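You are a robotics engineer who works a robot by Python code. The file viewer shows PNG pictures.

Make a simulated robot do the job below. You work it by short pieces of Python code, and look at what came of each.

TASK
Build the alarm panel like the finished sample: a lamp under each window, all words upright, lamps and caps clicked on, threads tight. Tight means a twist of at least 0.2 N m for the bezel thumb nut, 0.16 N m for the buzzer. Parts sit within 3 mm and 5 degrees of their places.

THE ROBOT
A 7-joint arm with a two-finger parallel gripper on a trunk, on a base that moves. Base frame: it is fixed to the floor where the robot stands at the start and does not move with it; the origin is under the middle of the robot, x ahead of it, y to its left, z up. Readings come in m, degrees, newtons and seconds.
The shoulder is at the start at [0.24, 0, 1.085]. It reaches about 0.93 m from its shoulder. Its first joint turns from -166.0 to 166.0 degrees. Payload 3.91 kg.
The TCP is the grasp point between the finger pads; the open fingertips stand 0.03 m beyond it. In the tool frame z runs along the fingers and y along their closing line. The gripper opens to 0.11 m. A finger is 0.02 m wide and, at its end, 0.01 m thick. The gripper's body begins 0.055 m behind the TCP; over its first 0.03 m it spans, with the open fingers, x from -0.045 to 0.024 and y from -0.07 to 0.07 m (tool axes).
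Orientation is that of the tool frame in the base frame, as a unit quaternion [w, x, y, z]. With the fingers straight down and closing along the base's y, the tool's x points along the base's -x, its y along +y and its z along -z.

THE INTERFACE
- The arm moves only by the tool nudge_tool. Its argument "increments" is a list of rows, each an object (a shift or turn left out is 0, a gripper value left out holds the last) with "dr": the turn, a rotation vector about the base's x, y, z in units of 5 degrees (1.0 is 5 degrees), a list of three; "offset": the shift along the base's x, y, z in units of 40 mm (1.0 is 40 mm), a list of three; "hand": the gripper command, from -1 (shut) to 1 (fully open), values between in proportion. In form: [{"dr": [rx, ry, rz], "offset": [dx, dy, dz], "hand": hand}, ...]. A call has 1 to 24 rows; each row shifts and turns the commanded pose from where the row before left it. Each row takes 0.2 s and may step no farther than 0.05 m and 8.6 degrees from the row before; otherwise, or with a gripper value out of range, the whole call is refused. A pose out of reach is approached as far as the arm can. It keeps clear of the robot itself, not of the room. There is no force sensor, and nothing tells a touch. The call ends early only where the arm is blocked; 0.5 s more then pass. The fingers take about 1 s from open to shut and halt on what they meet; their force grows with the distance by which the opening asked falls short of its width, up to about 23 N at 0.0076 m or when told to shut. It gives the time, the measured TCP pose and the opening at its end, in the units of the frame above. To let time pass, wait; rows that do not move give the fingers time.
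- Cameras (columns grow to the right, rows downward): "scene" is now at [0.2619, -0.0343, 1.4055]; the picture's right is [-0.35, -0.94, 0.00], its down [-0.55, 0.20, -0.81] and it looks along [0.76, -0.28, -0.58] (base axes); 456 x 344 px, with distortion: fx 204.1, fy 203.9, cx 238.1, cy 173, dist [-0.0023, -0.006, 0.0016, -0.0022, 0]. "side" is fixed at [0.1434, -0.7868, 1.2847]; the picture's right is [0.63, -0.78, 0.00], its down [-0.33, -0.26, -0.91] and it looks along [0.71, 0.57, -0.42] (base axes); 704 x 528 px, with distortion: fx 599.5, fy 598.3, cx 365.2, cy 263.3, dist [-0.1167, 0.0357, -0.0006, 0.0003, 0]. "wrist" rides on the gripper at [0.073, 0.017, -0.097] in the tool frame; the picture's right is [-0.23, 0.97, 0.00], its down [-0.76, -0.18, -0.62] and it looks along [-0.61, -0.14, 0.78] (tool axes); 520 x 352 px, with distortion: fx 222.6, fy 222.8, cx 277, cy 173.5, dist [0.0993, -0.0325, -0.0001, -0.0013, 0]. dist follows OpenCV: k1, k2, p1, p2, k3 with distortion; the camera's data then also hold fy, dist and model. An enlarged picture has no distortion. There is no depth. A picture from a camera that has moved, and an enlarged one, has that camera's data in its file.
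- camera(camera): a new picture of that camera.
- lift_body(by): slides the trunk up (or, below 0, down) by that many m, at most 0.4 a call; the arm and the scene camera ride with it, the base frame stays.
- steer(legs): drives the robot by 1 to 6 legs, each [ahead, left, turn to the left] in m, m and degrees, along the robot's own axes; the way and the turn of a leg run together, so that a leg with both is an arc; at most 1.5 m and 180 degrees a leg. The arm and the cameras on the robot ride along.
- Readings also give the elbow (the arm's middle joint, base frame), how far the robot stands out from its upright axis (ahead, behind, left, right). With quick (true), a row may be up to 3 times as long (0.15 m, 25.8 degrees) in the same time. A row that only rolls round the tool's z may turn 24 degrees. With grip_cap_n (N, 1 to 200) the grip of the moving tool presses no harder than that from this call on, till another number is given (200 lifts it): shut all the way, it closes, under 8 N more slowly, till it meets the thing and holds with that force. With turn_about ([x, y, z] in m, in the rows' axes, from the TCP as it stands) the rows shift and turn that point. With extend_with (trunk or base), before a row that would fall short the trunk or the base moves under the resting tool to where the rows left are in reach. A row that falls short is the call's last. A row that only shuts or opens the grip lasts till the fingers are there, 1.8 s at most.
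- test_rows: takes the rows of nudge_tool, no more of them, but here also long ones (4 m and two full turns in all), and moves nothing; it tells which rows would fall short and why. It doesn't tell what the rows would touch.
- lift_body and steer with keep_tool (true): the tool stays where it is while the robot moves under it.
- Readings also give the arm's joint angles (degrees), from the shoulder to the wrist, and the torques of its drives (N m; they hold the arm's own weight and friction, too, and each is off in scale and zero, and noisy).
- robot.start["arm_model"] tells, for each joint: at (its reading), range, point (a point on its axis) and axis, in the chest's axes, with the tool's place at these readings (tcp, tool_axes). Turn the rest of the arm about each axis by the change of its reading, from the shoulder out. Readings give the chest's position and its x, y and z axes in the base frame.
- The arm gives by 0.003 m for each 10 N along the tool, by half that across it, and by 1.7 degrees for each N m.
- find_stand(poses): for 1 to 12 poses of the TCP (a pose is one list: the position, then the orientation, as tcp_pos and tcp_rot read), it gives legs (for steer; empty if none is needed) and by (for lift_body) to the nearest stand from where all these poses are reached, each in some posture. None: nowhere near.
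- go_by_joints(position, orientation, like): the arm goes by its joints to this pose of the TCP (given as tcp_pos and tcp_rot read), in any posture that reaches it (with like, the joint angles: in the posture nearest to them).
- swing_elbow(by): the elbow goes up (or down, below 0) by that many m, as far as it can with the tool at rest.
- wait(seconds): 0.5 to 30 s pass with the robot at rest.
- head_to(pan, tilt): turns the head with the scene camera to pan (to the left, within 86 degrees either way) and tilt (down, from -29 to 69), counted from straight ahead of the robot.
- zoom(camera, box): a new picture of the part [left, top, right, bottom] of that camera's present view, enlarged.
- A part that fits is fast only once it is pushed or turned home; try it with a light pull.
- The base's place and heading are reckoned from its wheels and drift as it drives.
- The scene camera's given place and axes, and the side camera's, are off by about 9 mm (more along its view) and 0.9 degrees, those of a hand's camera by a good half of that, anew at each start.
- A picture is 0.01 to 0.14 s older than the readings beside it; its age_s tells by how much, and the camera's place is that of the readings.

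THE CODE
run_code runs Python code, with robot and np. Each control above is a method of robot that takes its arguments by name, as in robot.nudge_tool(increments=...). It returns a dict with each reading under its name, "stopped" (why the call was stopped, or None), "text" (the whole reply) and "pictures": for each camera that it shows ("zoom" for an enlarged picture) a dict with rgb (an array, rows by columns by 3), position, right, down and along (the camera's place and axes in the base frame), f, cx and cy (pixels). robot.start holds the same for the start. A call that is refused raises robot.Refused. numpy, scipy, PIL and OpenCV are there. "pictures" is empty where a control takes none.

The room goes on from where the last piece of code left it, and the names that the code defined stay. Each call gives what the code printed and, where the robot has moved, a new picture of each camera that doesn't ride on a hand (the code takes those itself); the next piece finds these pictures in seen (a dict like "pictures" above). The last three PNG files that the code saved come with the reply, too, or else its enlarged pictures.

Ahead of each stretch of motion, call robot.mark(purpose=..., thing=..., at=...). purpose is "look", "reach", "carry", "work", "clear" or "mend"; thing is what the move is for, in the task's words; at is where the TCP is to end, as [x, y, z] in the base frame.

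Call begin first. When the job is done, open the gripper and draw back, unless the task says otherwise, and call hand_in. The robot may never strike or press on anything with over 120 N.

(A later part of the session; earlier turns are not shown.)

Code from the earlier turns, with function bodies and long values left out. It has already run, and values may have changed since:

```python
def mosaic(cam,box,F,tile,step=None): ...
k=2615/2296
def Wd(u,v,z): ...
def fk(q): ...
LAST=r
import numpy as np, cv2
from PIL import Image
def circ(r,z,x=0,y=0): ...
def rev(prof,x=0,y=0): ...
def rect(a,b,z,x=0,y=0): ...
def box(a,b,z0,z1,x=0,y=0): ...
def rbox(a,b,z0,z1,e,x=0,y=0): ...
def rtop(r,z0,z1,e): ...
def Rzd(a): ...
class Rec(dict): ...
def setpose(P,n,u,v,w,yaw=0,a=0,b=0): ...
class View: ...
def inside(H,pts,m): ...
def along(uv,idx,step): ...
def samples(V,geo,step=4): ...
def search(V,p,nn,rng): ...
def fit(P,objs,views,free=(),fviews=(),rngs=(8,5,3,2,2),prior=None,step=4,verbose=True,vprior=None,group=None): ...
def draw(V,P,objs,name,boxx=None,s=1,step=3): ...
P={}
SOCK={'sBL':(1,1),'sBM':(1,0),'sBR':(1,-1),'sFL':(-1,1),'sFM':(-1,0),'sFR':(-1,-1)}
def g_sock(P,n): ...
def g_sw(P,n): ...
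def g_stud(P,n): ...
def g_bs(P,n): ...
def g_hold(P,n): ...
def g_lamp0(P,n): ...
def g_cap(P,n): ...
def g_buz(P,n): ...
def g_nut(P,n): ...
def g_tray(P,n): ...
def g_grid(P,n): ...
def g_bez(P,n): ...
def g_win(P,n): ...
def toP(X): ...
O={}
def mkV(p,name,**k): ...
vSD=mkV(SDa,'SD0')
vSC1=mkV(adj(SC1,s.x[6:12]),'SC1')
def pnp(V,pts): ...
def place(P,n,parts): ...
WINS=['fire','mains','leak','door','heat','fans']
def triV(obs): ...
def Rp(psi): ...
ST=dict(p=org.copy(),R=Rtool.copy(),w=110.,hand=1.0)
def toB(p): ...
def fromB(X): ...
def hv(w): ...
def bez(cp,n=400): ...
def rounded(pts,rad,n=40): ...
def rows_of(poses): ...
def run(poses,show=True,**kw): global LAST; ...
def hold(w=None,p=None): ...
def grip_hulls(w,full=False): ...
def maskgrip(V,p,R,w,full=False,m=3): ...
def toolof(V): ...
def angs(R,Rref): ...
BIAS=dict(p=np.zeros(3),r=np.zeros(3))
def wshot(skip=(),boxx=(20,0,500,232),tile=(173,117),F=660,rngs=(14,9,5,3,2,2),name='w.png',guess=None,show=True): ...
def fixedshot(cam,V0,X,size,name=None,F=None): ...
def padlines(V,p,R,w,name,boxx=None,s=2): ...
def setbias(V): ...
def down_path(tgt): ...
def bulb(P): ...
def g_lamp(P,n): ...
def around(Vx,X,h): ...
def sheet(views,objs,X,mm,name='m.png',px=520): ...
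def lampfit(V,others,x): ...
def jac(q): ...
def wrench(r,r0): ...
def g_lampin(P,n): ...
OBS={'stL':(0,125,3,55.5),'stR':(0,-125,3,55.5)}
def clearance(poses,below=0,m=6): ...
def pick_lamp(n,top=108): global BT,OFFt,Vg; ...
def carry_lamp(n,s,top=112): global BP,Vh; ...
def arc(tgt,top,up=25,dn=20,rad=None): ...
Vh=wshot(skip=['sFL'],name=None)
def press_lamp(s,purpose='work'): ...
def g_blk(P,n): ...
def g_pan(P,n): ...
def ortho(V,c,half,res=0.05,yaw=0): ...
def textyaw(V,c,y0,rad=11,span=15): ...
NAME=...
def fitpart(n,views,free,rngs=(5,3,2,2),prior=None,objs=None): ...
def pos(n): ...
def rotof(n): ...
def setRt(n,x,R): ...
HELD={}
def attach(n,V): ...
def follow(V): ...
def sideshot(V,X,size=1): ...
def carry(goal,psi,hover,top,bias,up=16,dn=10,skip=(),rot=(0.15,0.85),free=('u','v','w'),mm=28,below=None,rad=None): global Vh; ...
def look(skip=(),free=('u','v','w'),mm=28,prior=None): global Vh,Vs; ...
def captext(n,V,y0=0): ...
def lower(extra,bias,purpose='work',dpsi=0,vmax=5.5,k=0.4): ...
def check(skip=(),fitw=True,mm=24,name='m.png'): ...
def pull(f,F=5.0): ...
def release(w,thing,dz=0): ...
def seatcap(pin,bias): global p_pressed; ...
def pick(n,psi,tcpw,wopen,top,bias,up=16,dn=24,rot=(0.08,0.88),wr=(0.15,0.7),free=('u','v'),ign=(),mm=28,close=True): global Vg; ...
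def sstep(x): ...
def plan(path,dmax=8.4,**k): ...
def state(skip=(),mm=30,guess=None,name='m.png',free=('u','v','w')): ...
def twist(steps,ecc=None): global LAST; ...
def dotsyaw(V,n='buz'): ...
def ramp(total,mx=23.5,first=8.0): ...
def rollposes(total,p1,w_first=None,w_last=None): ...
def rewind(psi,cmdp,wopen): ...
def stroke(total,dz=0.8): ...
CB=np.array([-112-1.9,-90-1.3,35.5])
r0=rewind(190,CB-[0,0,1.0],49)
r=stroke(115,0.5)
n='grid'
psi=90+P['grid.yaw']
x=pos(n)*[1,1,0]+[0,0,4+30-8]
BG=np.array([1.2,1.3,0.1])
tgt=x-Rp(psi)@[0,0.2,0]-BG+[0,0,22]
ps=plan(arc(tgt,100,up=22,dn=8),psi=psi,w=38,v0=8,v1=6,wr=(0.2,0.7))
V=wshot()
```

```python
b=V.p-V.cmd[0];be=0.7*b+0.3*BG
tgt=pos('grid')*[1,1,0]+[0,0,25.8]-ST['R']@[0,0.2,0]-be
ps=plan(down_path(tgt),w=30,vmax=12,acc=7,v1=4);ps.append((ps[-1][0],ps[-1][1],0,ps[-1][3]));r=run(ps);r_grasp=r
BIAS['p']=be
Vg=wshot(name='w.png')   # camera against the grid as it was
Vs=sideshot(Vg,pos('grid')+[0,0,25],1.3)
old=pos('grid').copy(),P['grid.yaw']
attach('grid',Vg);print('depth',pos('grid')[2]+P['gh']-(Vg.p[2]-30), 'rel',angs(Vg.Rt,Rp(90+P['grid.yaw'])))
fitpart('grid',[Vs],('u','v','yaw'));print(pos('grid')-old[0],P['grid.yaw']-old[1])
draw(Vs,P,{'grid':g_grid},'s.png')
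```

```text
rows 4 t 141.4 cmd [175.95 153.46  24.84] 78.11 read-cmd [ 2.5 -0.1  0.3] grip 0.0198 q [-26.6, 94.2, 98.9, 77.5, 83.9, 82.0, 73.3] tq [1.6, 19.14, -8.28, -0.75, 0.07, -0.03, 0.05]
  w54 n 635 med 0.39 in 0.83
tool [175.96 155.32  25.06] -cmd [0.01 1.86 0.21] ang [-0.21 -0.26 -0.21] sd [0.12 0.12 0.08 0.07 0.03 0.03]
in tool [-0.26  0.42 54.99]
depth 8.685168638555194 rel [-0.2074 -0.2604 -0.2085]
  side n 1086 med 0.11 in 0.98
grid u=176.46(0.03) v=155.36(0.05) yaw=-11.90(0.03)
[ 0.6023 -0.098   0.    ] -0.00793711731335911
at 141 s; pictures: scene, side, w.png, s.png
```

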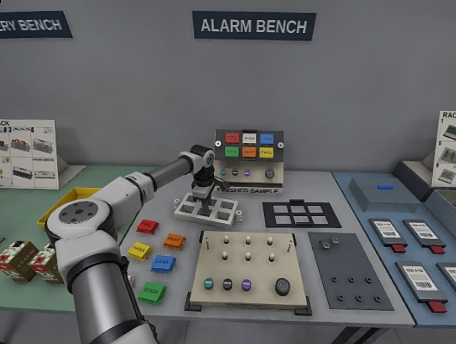

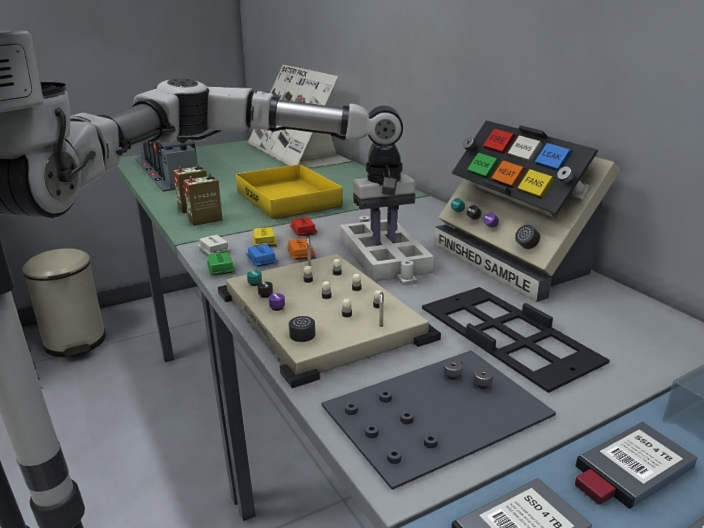

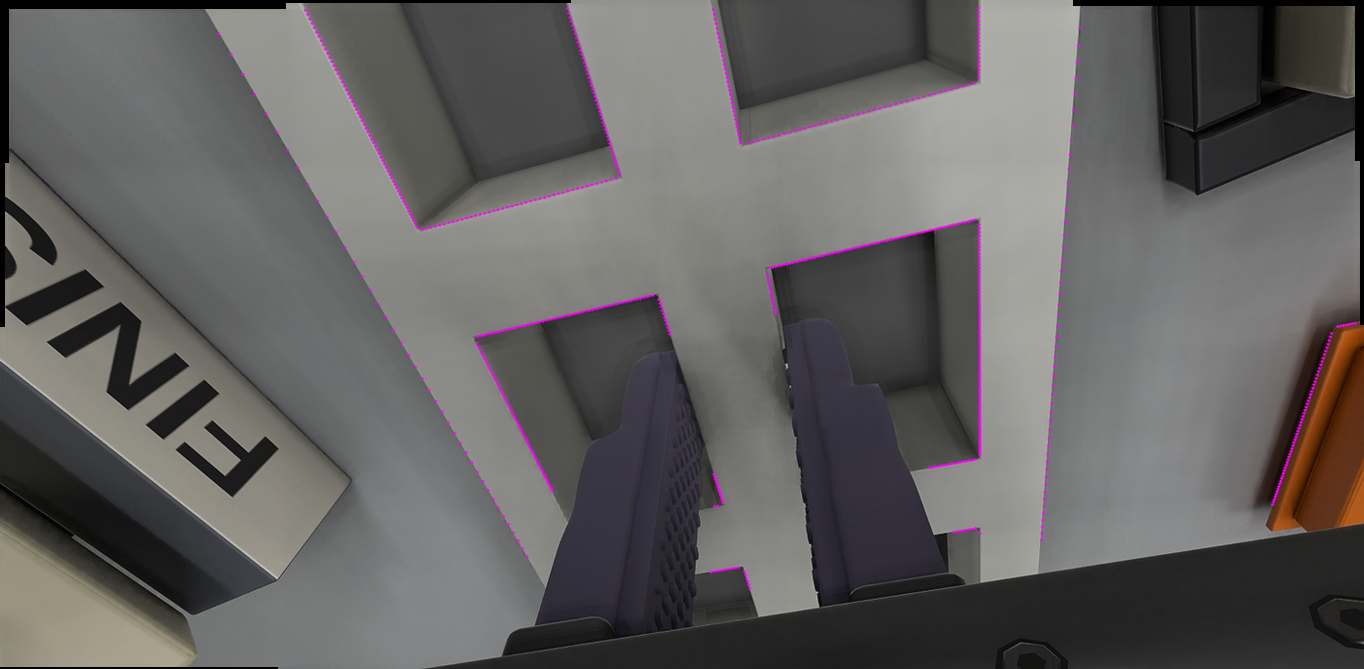

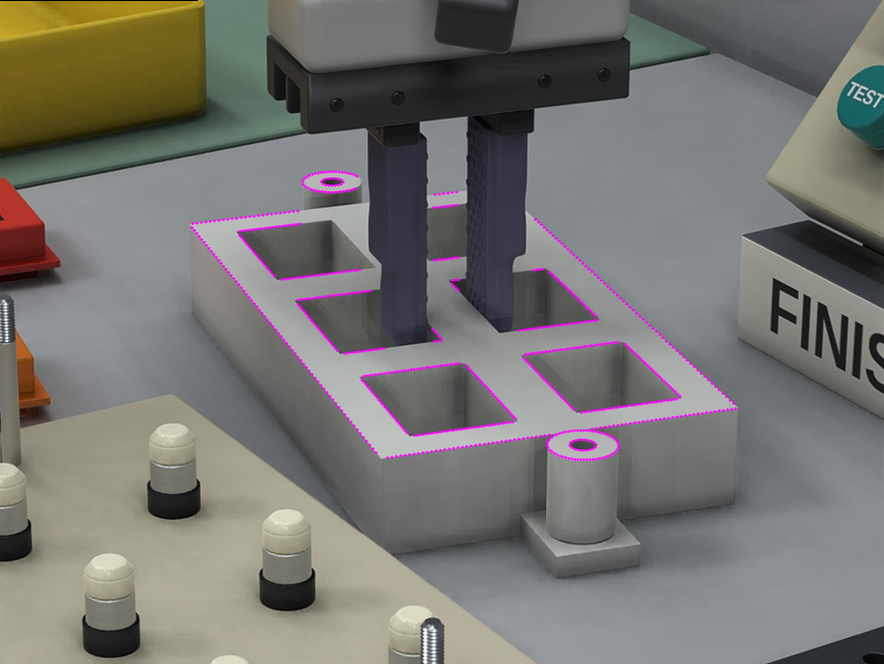

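```python
def footclear(poses,ha,hb,m=5,last=0):
    from scipy.ndimage import gaussian_filter1d
    pp=[(ST['p'],ST['R'])]+[(p[0],p[1]) for p in poses];pts=np.array([p+R@HELD['x'] for p,R in pp])
    t=np.linspace(0,len(pts)-1,len(pts)*10);X=np.stack([np.interp(t,np.arange(len(pts)),pts[:,i]) for i in range(3)],1);out={}
    for Y in (X,gaussian_filter1d(X,8,axis=0,mode='nearest')):
        for n,(u,v,r,top) in OBS.items():
            for tt,x in zip(t,Y):
                if last and np.linalg.norm(x[:2]-pts[-1][:2])<last: continue
                d=(pp[int(round(tt))][1]@HELD['R']).T@(np.array([u,v,x[2]])-x)
                if abs(d[0])<ha+r+m and abs(d[1])<hb+r+m: out[n]=min(out.get(n,999),round(float(x[2]-top),1))
    return out
HELD['goal']=np.array([0,0,0.]);psi=ST['psi']+11.9
seat=HELD['goal']-Rp(psi)@HELD['x'];BGp=np.array([1.3,1.3,0.1])
p=ST['p'].copy();tg=seat+[0,0,60]-BGp;top=tg[2]+16
path=rounded([p,[p[0],p[1],top],[tg[0],tg[1],top],tg],[(70,70),(45,14)])
ps=plan(path,psi=psi,vmax=30,acc=8,v0=4,v1=4,rot=(0.3,0.85));print(len(ps),footclear(ps,60,140,last=3))
```

```text
15 {'stL': 9.8, 'stR': 9.8, 'sBL': 39.3, 'sBM': 39.3, 'sBR': 39.3, 'sFL': 39.3, 'sFM': 39.3, 'sFR': 39.3}
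at 141 s; pictures: none, as the robot has not moved
```

```python
robot.mark(purpose='carry',thing='window grid',at=toB(seat))
r=run(ps)
def g_grid_occ(P,n): return place(P,n,[('occ',box(P['ga'],P['gb'],0,P['gh']))]+[('occ',box(14,14,0,38,0,sg*125)) for sg in(1,-1)])
def sceneshot(X,size,objs,skip=()):
    Vc=fixedshot('scene',vSC1,X,size);Vc.skip=set(skip);return Vc
setRt('grid',fromB(r['tcp_pos'])-[0.3,-1.0,-0.7]+ST['R']@HELD['x'],ST['R']@HELD['R'])
Vs=fixedshot('side',vSD,pos('grid')+[0,0,5],1.8);Vc=fixedshot('scene',vSC1,[-30,-60,0],2.6)
m=mosaic('wrist',[20,0,500,232],660,(173,117));Image.fromarray(m['rgb']).save('w.png')
draw(Vs,P,O,'s.png');draw(Vc,P,O,'c.png')
```

```text
rows 15 t 144.8 cmd [ -0.88  -1.56 114.89] 90.01 read-cmd [ 1.1  0.2 -0. ] grip 0.0198 q [-31.9, 106.9, 89.6, 118.5, 75.0, 82.2, 25.9] tq [1.79, 13.0, -8.74, -2.14, 0.17, -0.14, 0.06]
at 145 s; pictures: scene, side, w.png, s.png, c.png
```

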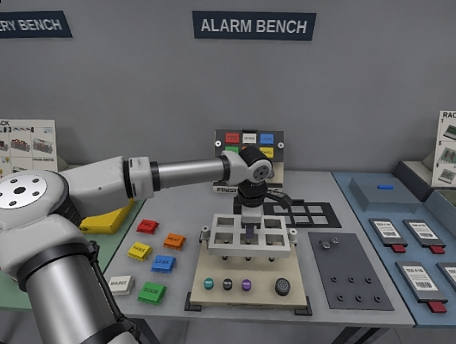

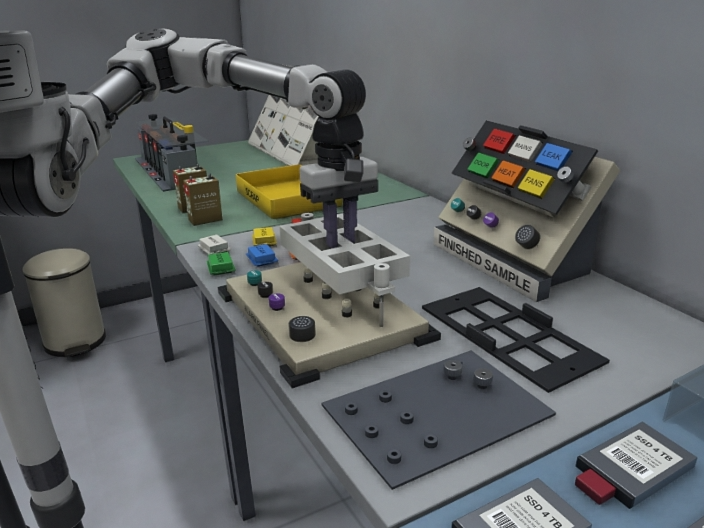

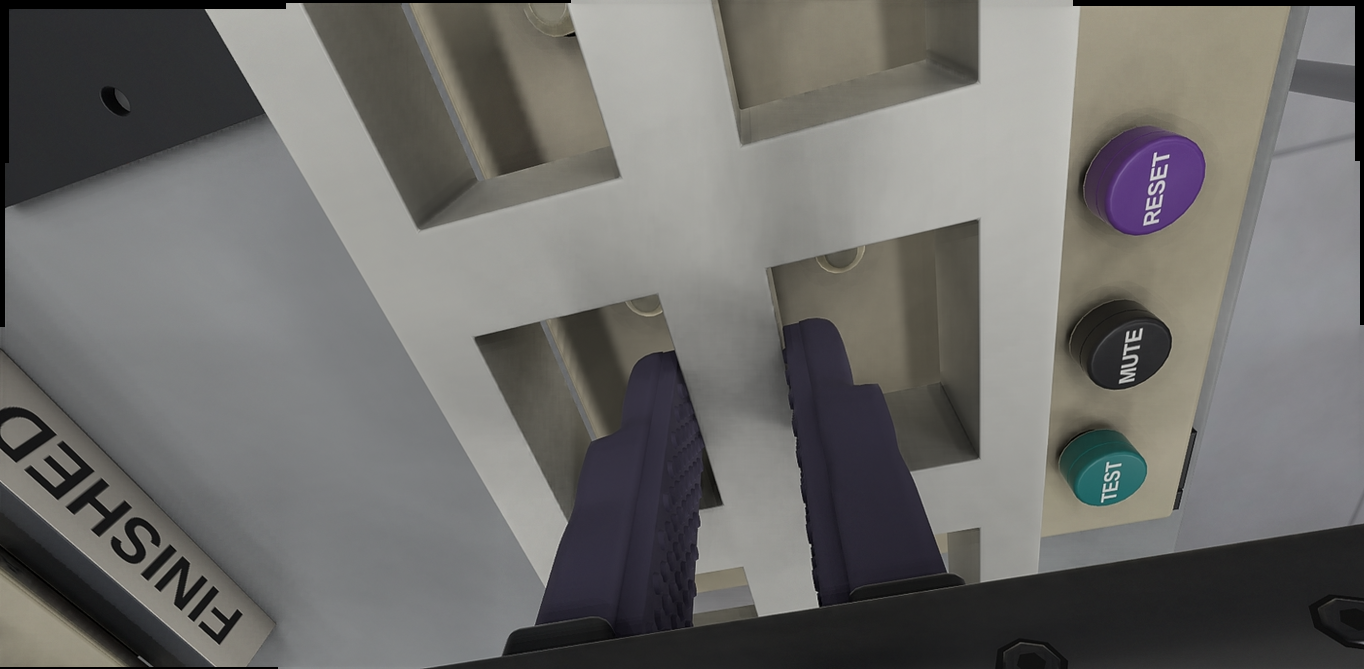

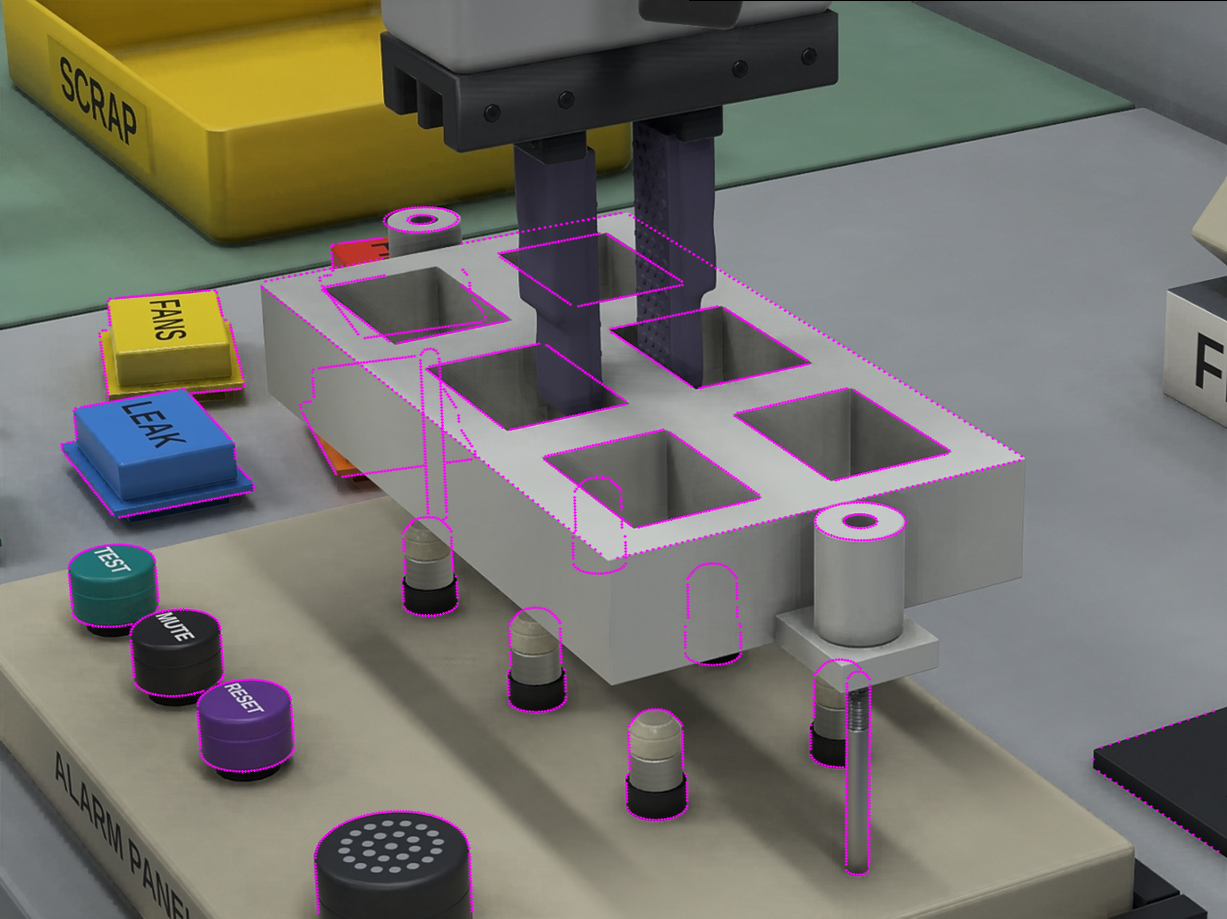

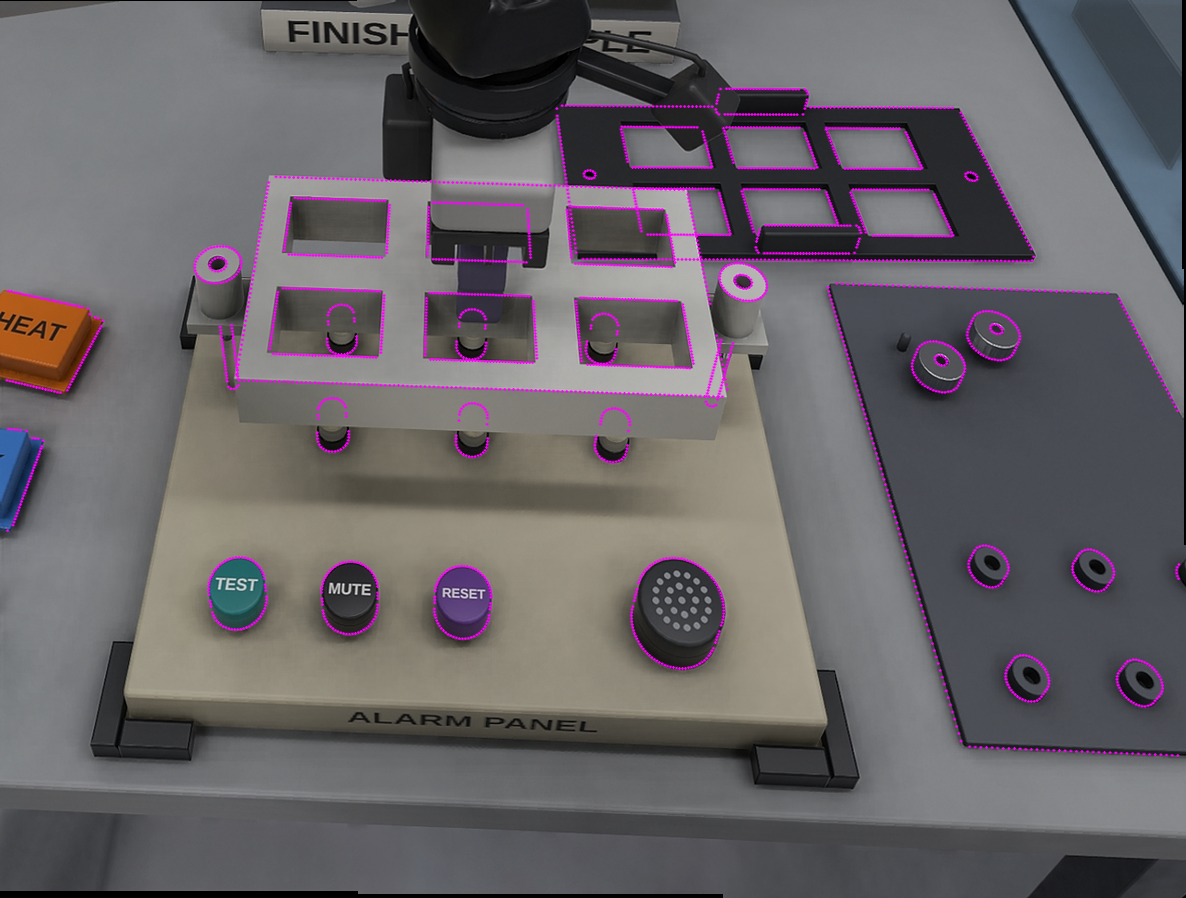

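```python
def toolest(): return fromB(LAST['tcp_pos'])-[0.3,-1.0,-0.7]
def maskparts(V,parts,m=3):
    mk=np.zeros(V.mask.shape,np.uint8)
    for _,X in parts: cv2.fillConvexPoly(mk,cv2.convexHull(np.clip(V.proj(X),-2e4,2e4).astype(np.int32)),1)
    V.mask[cv2.dilate(mk,np.ones((2*m+1,2*m+1),np.uint8))>0]=0
def fixcam(Vc,n,occ):
    m0=Vc.mask.copy();maskparts(Vc,occ(P,n));maskgrip(Vc,toolest(),ST['R'],LAST['grip_width']*1000,True)
    C0=Vc.C.copy();_,sv=fit(P,{k_:g for k_,g in O.items() if k_!=n},[Vc],[],[Vc],rngs=(5,3,2,2),vprior=(1.5,0.15));print('cam shift',Vc.C-C0,sv);Vc.mask=m0
def bigfit(n,occ,size=1.8,free=('u','v','w','yaw','a','b'),new=True,rngs=(6,4,2,2),dz=5):
    global Vs,Vc
    if new: Vs=fixedshot('side',vSD,pos(n)+[0,0,dz],size);Vc=fixedshot('scene',vSC1,[-30,-60,0],2.6)
    fixcam(Vc,n,occ)
    for Vx in(Vs,Vc):
        mk=np.zeros(Vx.mask.shape,np.uint8);maskgrip(Vx,toolest(),ST['R'],LAST['grip_width']*1000,Vx is Vc,m=2)
    fitpart(n,[Vs,Vc],free,rngs=rngs)
    for sg in(1,-1): print('hole',sg,np.round(pos(n)+rotof(n)@[0,sg*125,0]-[0,sg*125,0],2))
bigfit('grid',g_grid_occ,new=False)
print('tool by reading',toolest(),' grid bias',pos('grid')-(ST['p']+ST['R']@HELD['x']))
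draw(Vs,P,{'grid':g_grid},'s.png')
```

```text
scene n 1206 med 0.14 in 0.91
cam shift [ 0.6346  0.4343 -0.5669] [[0.254  0.316  0.2575 0.0259 0.0223 0.0173]]
  side n 1385 med 0.11 in 0.97
  scene n 1111 med 0.16 in 0.99
grid u=0.46(0.03) v=0.74(0.04) w=60.03(0.02) yaw=-0.03(0.02) a=0.09(0.01) b=0.09(0.02)
hole 1 [ 0.53  0.74 60.23]
hole -1 [ 0.39  0.74 59.83]
tool by reading [ -0.0698  -0.3414 115.5753]  grid bias [1.7613 2.0427 0.1341]
at 145 s; pictures: s.png
```

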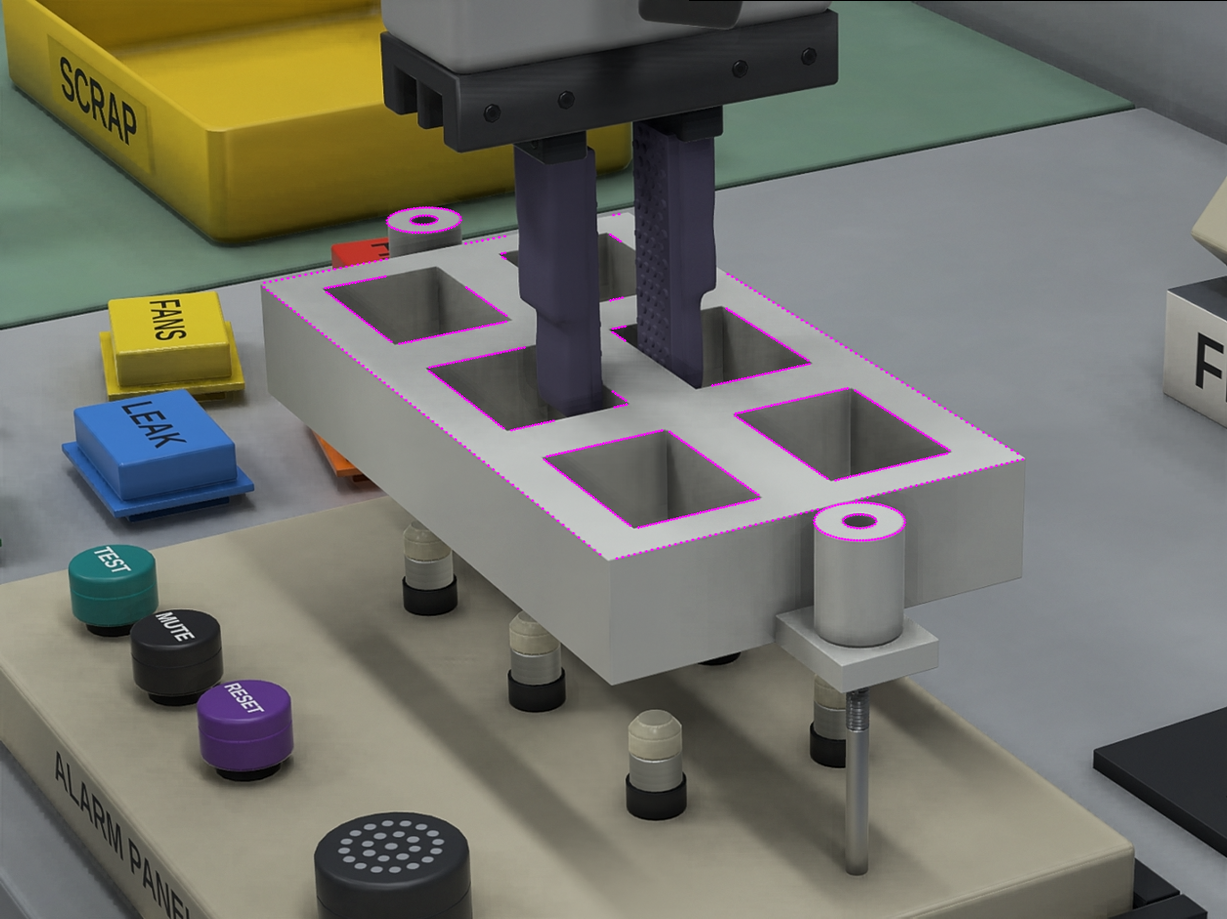

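```python
rh=LAST
r=run(plan(down_path(ST['p']+[-0.4,-0.55,-10]),vmax=5,acc=4,v0=3,v1=3));print(wrench(r,rh)[0])
P['grid.w']-=10;P['grid.u']=P['grid.v']=0
bigfit('grid',g_grid_occ);draw(Vs,P,{'grid':g_grid},'s.png')
```

```text
rows 3 t 145.7 cmd [ -1.28  -2.11 104.89] 90.01 read-cmd [3.3 0.7 0.3] grip 0.0198 q [-31.6, 106.2, 90.8, 118.8, 76.1, 81.4, 25.5] tq [1.56, 13.42, -9.0, -2.03, 0.09, -0.04, 0.13]
[-0.6  0.3  1.2]
  scene n 1205 med 0.14 in 0.92
cam shift [ 0.6424  0.3905 -0.5911] [[0.252  0.3175 0.2579 0.0258 0.0223 0.0173]]
  side n 1392 med 0.14 in 0.97
  scene n 1109 med 0.21 in 1.00
grid u=0.63(0.03) v=-0.27(0.04) w=50.65(0.02) yaw=-0.02(0.02) a=0.06(0.01) b=-0.02(0.02)
hole 1 [ 0.69 -0.27 50.77]
hole -1 [ 0.58 -0.27 50.52]
at 146 s; pictures: scene, side, s.png
```

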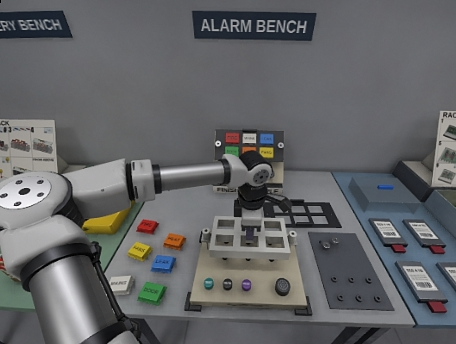

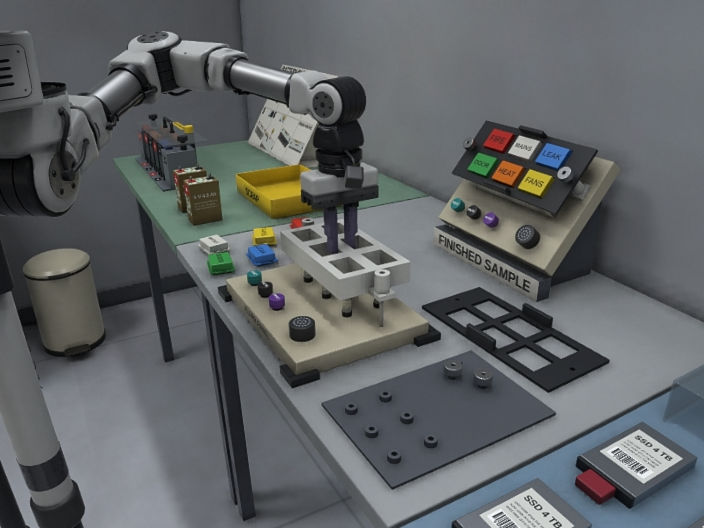

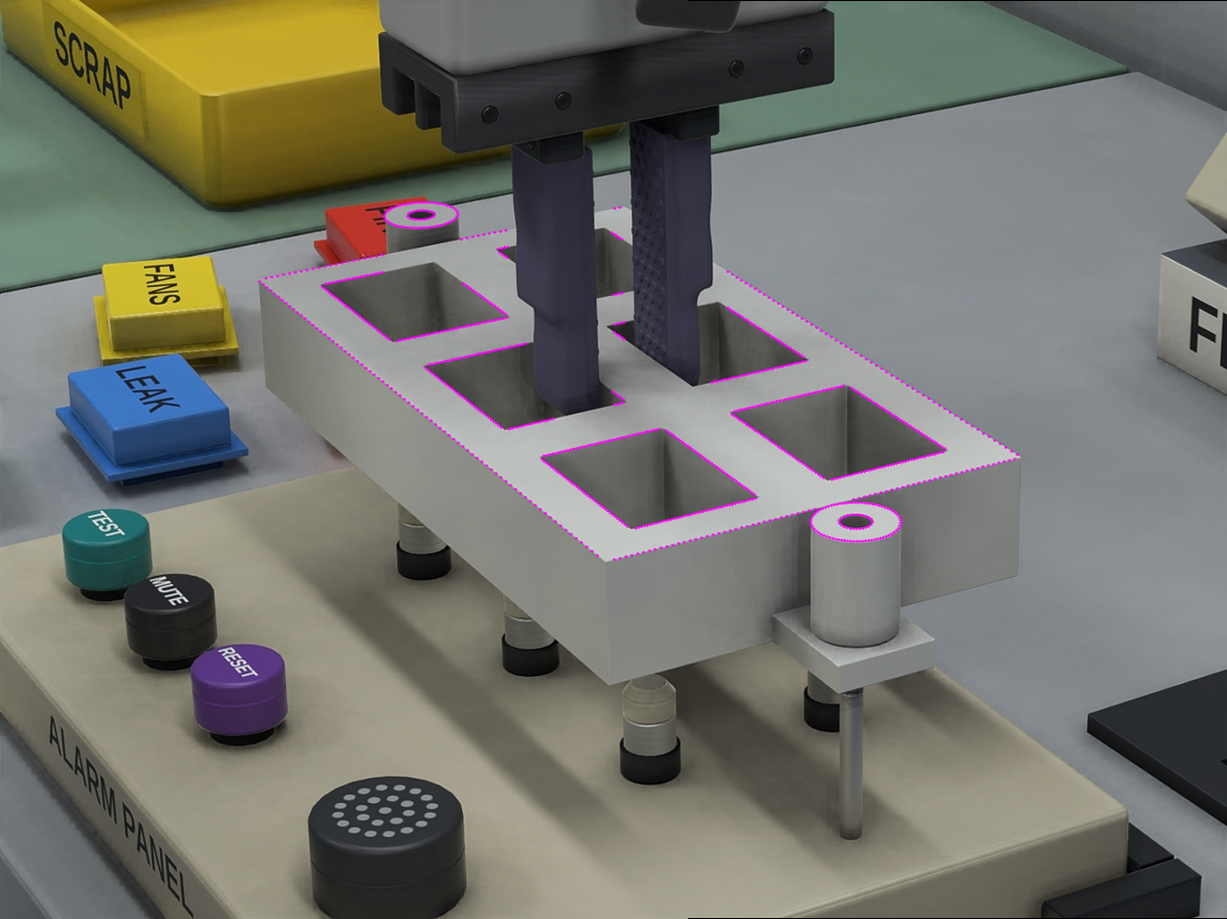

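```python
r=run(plan(down_path(ST['p']+[-0.5,0.2,-51.2]),vmax=11,acc=4,v0=4,v1=2));print(wrench(r,rh)[0])
P['grid.w']=0;P['grid.u']=P['grid.v']=0
bigfit('grid',g_grid_occ);draw(Vs,P,{'grid':g_grid},'s.png')
V=wshot(guess=toolest())
```

```text
rows 7 t 147.4 cmd [-1.78 -1.91 53.69] 90.01 read-cmd [ 2.7 -1.1  0.5] grip 0.0198 q [-30.3, 102.9, 96.8, 119.4, 82.0, 77.7, 24.1] tq [1.08, 12.26, -7.39, -0.71, 0.2, -0.42, 0.18]
[-0.6 -0.7 -4.4]
  scene n 1194 med 0.14 in 0.92
cam shift [ 0.1925  0.5059 -0.3676] [[0.2397 0.3181 0.2646 0.0247 0.0224 0.0174]]
  side n 1375 med 0.11 in 0.95
  scene n 1016 med 0.10 in 0.98
grid u=0.62(0.03) v=-0.91(0.04) w=0.06(0.03) yaw=-0.01(0.02) a=0.04(0.01) b=0.02(0.02)
hole 1 [ 0.64 -0.91  0.15]
hole -1 [ 0.6  -0.91 -0.02]
  w55 n 892 med 0.50 in 0.90
tool [ 0.8  -1.13 55.08] -cmd [2.58 0.78 1.38] ang [-0.09 -0.22 -0.2 ] sd [0.09 0.11 0.06 0.06 0.03 0.02]
at 147 s; pictures: scene, side, s.png, w.png
```

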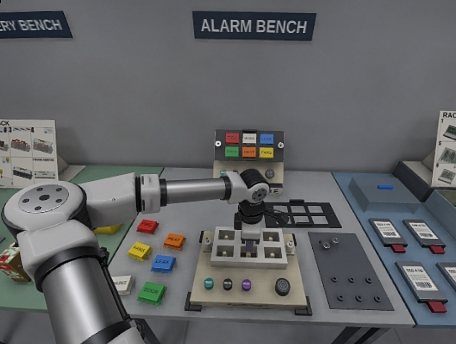

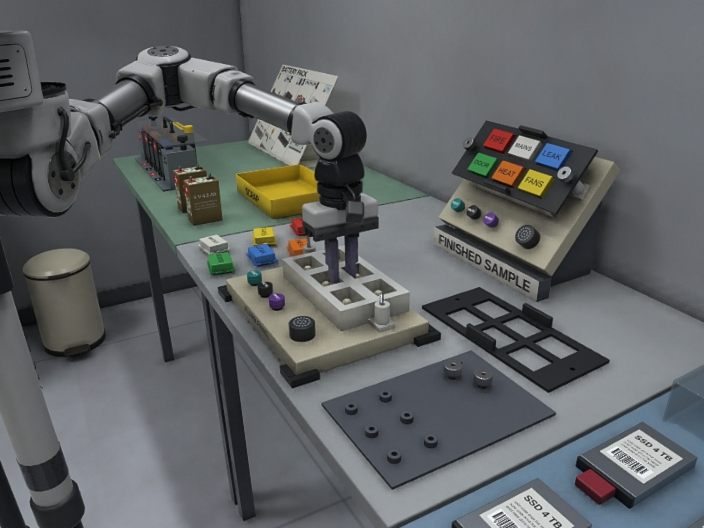

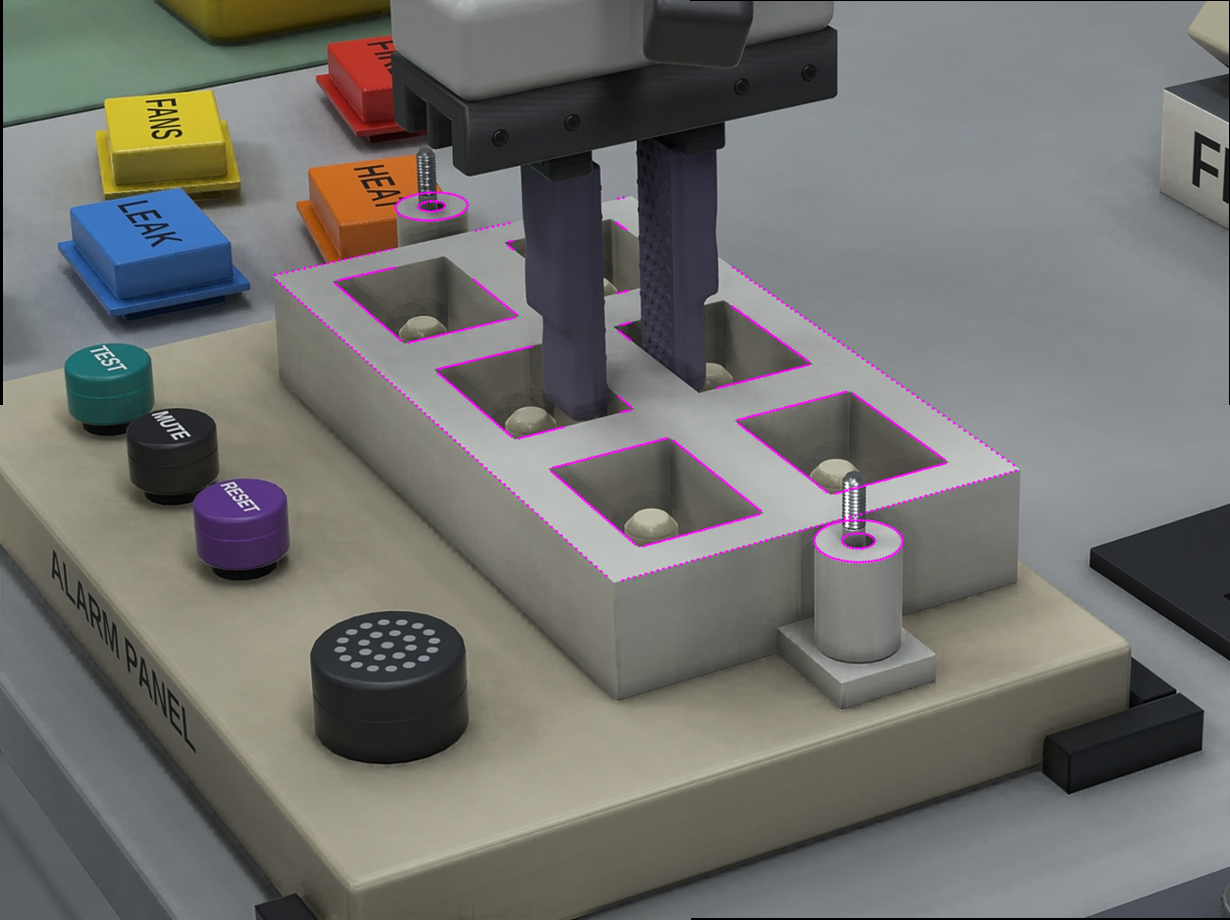

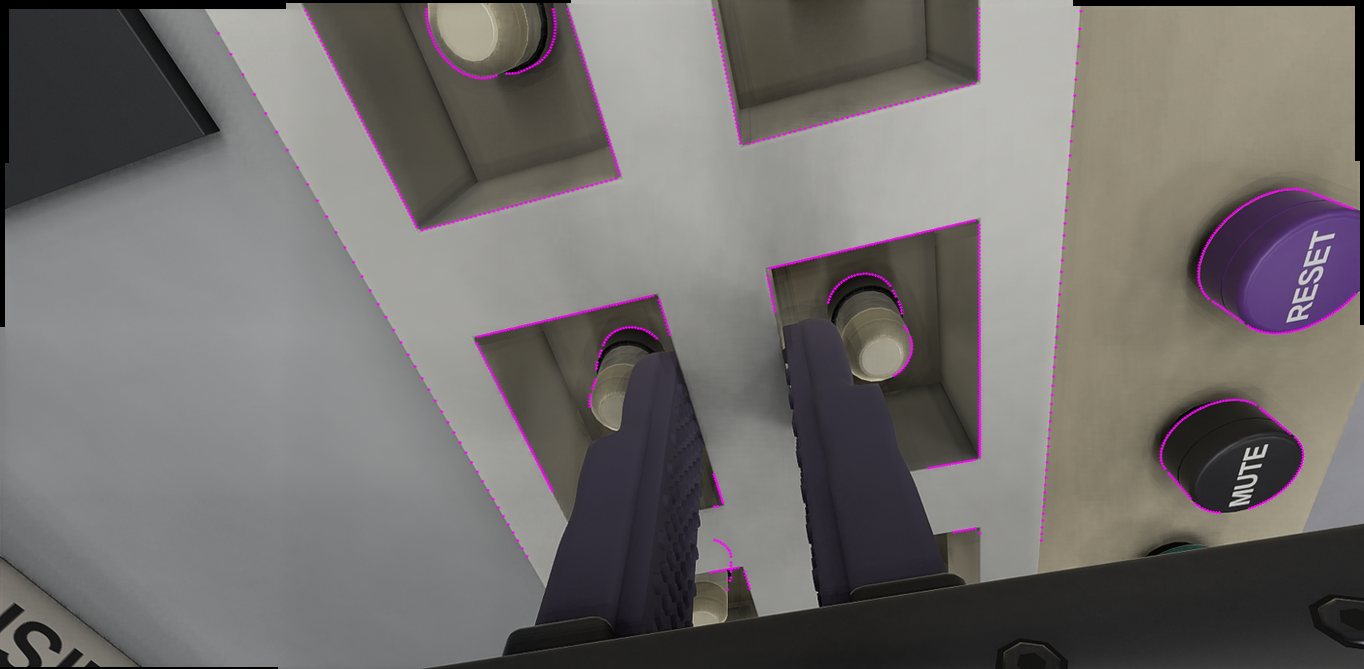

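```python
r=run([hold(p=ST['p']+[-0.7,0.9,1.3])]);print(wrench(r,rh)[0])
V=wshot(guess=toolest(),skip=['grid','sBL','sFL'],name=None);follow(V);print(pos('grid'))
bigfit('grid',g_grid_occ);draw(Vs,P,{'grid':g_grid},'s.png')
```

```text
rows 1 t 147.9 cmd [-2.48 -1.01 54.99] 90.01 read-cmd [ 2.8 -0.5 -0.1] grip 0.0198 q [-30.5, 102.9, 96.8, 119.7, 82.0, 77.7, 24.1] tq [1.35, 13.03, -7.89, -1.17, 0.03, 0.18, 0.11]
[-1.7  0.9 -1.1]
  w56 n 310 med 0.32 in 0.93
tool [-0.   -0.46 55.11] -cmd [2.48 0.55 0.12] ang [-0.18 -0.18 -0.18] sd [0.25 0.22 0.14 0.1  0.07 0.04]
[-0.2519 -0.3701  0.1179]
  scene n 1195 med 0.13 in 0.92
cam shift [ 0.5337  0.3166 -0.6144] [[0.2382 0.3186 0.2646 0.0246 0.0225 0.0174]]
  side n 1382 med 0.14 in 0.97
  scene n 1033 med 0.22 in 0.99
grid u=-0.22(0.04) v=-0.26(0.04) w=-0.01(0.03) yaw=-0.03(0.02) a=0.05(0.01) b=0.02(0.02)
hole 1 [-0.16 -0.26  0.1 ]
hole -1 [-0.28 -0.26 -0.11]
at 148 s; pictures: scene, side, s.png
```

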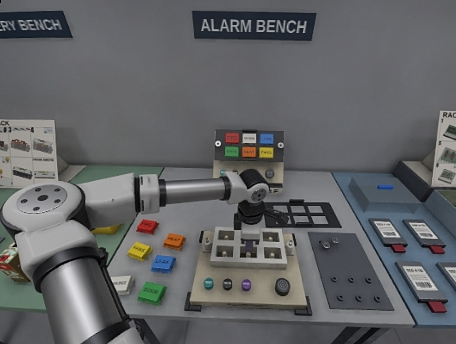

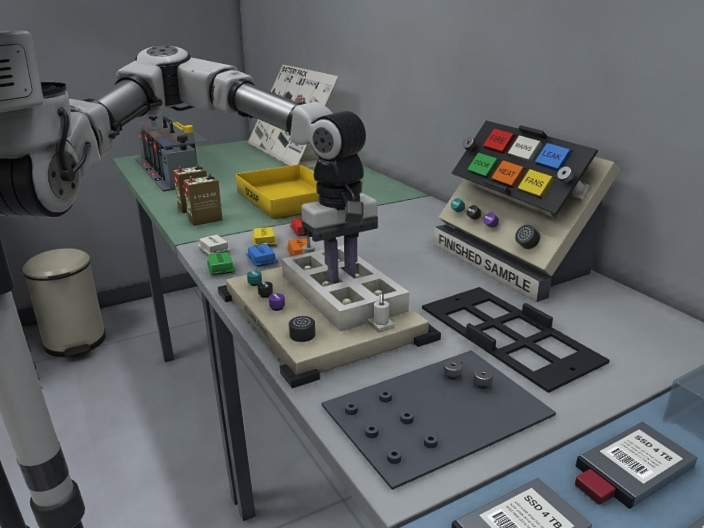

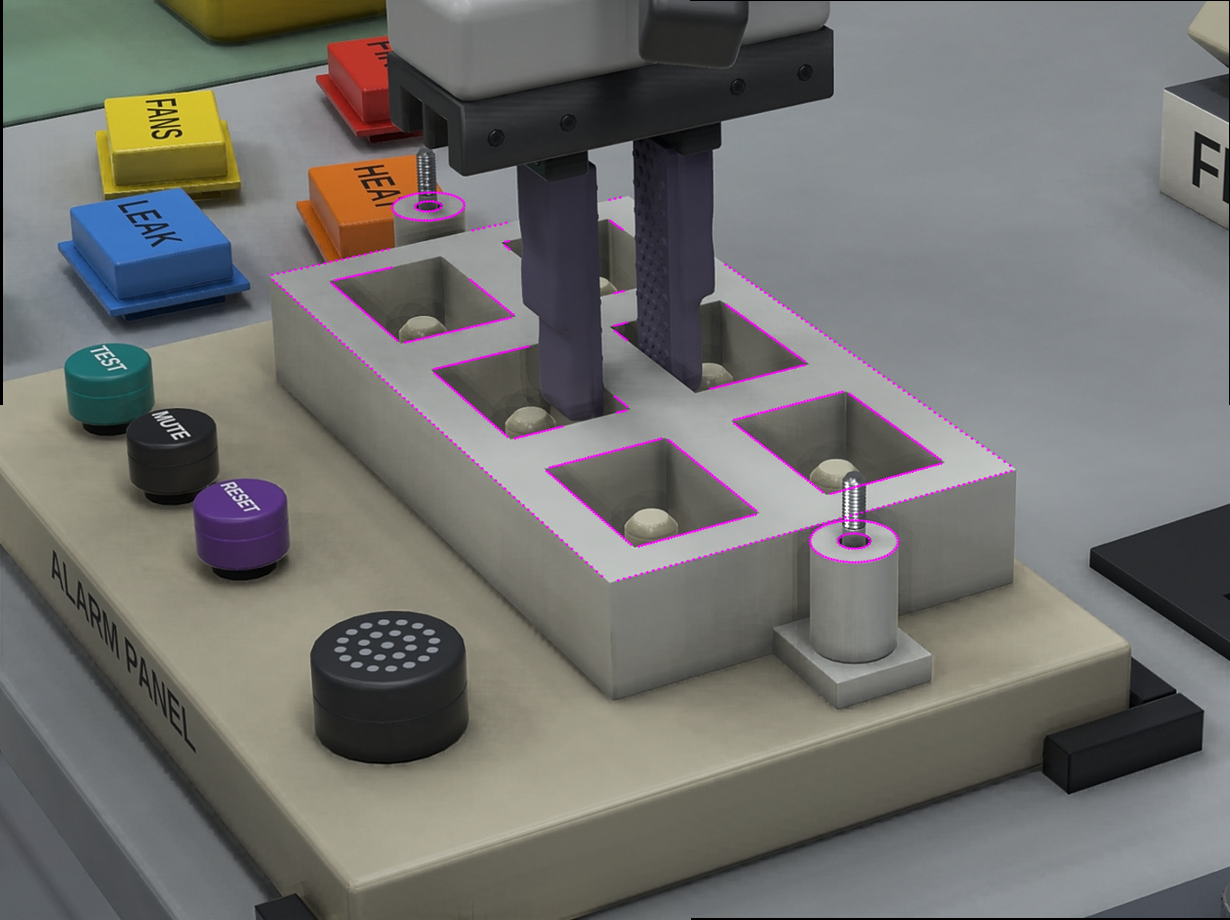

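```python
for n in SOCK: O.pop(n);OBS.pop(n)
P['stz']=37.
def g_stud(P,n): return [('hull',rev([(P['str'],P['stz']),(P['str'],P['sth']-1.5),(P['str']-1,P['sth'])],0,P['stv']*(1 if n=='stL' else -1)))]
O['stL']=O['stR']=g_stud
P.update(wsa=17,wsb=24)
def g_win(P,n): return place(P,n,[('hull',box(P['wsa'],P['wsb'],0,P['wf0'])),('hull',box(P['wfa'],P['wfb'],P['wf0'],P['wf1'])),('hull',rbox(P['wa'],P['wb'],P['wf1'],P['wh'],1.2))])
for n in WINS:O[n]=g_win
release(23.5,'window grid')
def pickwin(n,top=112,up=18,wr=(0.14,0.6),bias=np.array([0.4,1.3,0.1])):
    pick(n,90+P[n+'.yaw'],11.7,54,top,bias,up=up,dn=22,wr=wr,free=('u','v','yaw'),mm=45)
    assert 0.037<LAST['grip_width']<0.042
pickwin('fire')
```

```text
clear {'stL': np.float64(25.1)}
rows 15 t 152.8 cmd [ 92.78 356.23  11.6 ] 80.77 read-cmd [ 0.7  1.2 -0.8] grip 0.0393 q [-48.6, 93.0, 99.4, 79.5, 85.1, 81.3, 90.3] tq [1.27, 19.18, -8.74, -0.39, 0.05, 0.01, 0.03]
  w57 n 114 med 0.06 in 0.99
tool [ 92.63 359.89  11.81] -cmd [-0.15  3.66  0.21] ang [ 0.12 -0.06  0.03] sd [0.89 0.94 1.32 0.32 0.33 0.21]
  w57 n 122 med 0.13 in 0.97
  side n 125 med 0.69 in 0.78
fire u=92.76(0.06) v=358.55(0.03) yaw=-9.01(0.11)
in tool [ 1.39 -0.32 41.75]
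at 153 s; pictures: scene, side, g.png
```

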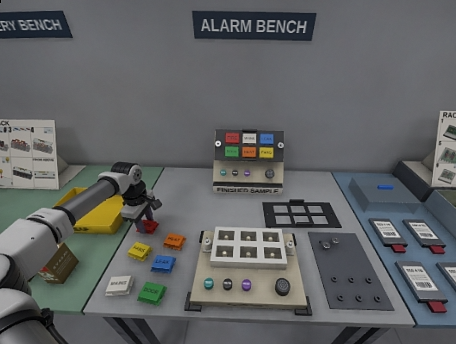

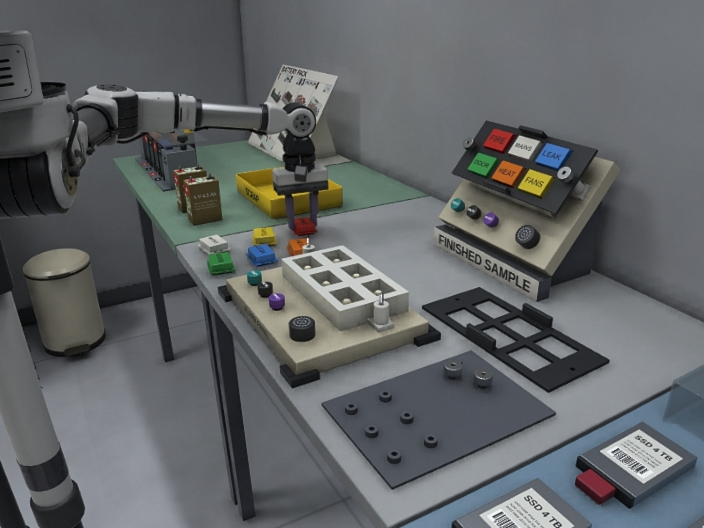

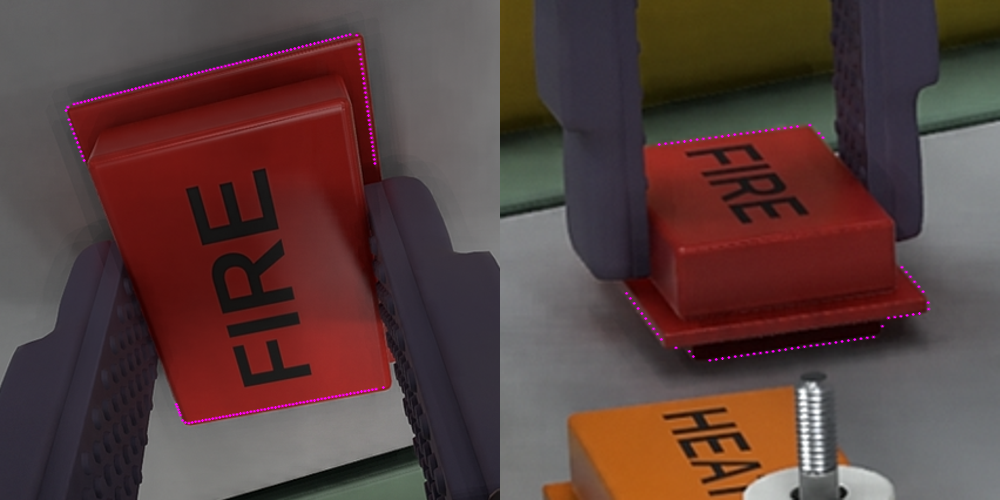

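```python
CELL={'fire':(28,70),'mains':(28,0),'leak':(28,-70),'door':(-28,70),'heat':(-28,0),'fans':(-28,-70)}
BW=np.array([1.6,1.3,0.1])
def carrywin(n,top=122):
    g=np.array([CELL[n][0]+P['grid.u']*0.6,CELL[n][1]+P['grid.v']*0.6,28.0])
    OBS0=dict(OBS);OBS['stL']=(0,125,3+18,55.5)
    HELD['R']=ST['R'].T@Rzd(ST['psi']-90)
    try: carry(g,90.0,10.5,top,BW,up=16,dn=13,rot=(0.15,0.8),free=('u','v','w','yaw'),mm=45,rad=(110,50))
    finally: OBS.update(OBS0)
carrywin('fire',130)
```

```text
clear {'stL': np.float64(20.0)}
rows 13 t 155.8 cmd [25.95 69.94 80.15] 90.0 read-cmd [ 0.3  0.7 -1.6] grip 0.0393 q [-38.0, 104.1, 94.7, 114.6, 79.1, 80.2, 36.2] tq [0.84, 14.31, -8.6, -1.02, 0.12, -0.1, 0.04]
  w58 n 547 med 0.39 in 0.92
tool [26.93 70.99 78.75] -cmd [ 0.98  1.06 -1.39] ang [0.2  0.06 0.07] sd [0.14 0.2  0.12 0.08 0.04 0.03]
by grasp [-0.6684 -0.095   9.003 ] 0.07
  w58 n 174 med 0.13 in 0.99
  side n 129 med 0.31 in 0.68
fire u=26.56(0.05) v=69.42(0.04) w=38.30(0.06) yaw=0.16(0.10)
in tool [ 1.71  0.32 40.45]
part-goal [-1.3031 -0.42   10.2974]
at 156 s; pictures: scene, side, w.png, m.png
```

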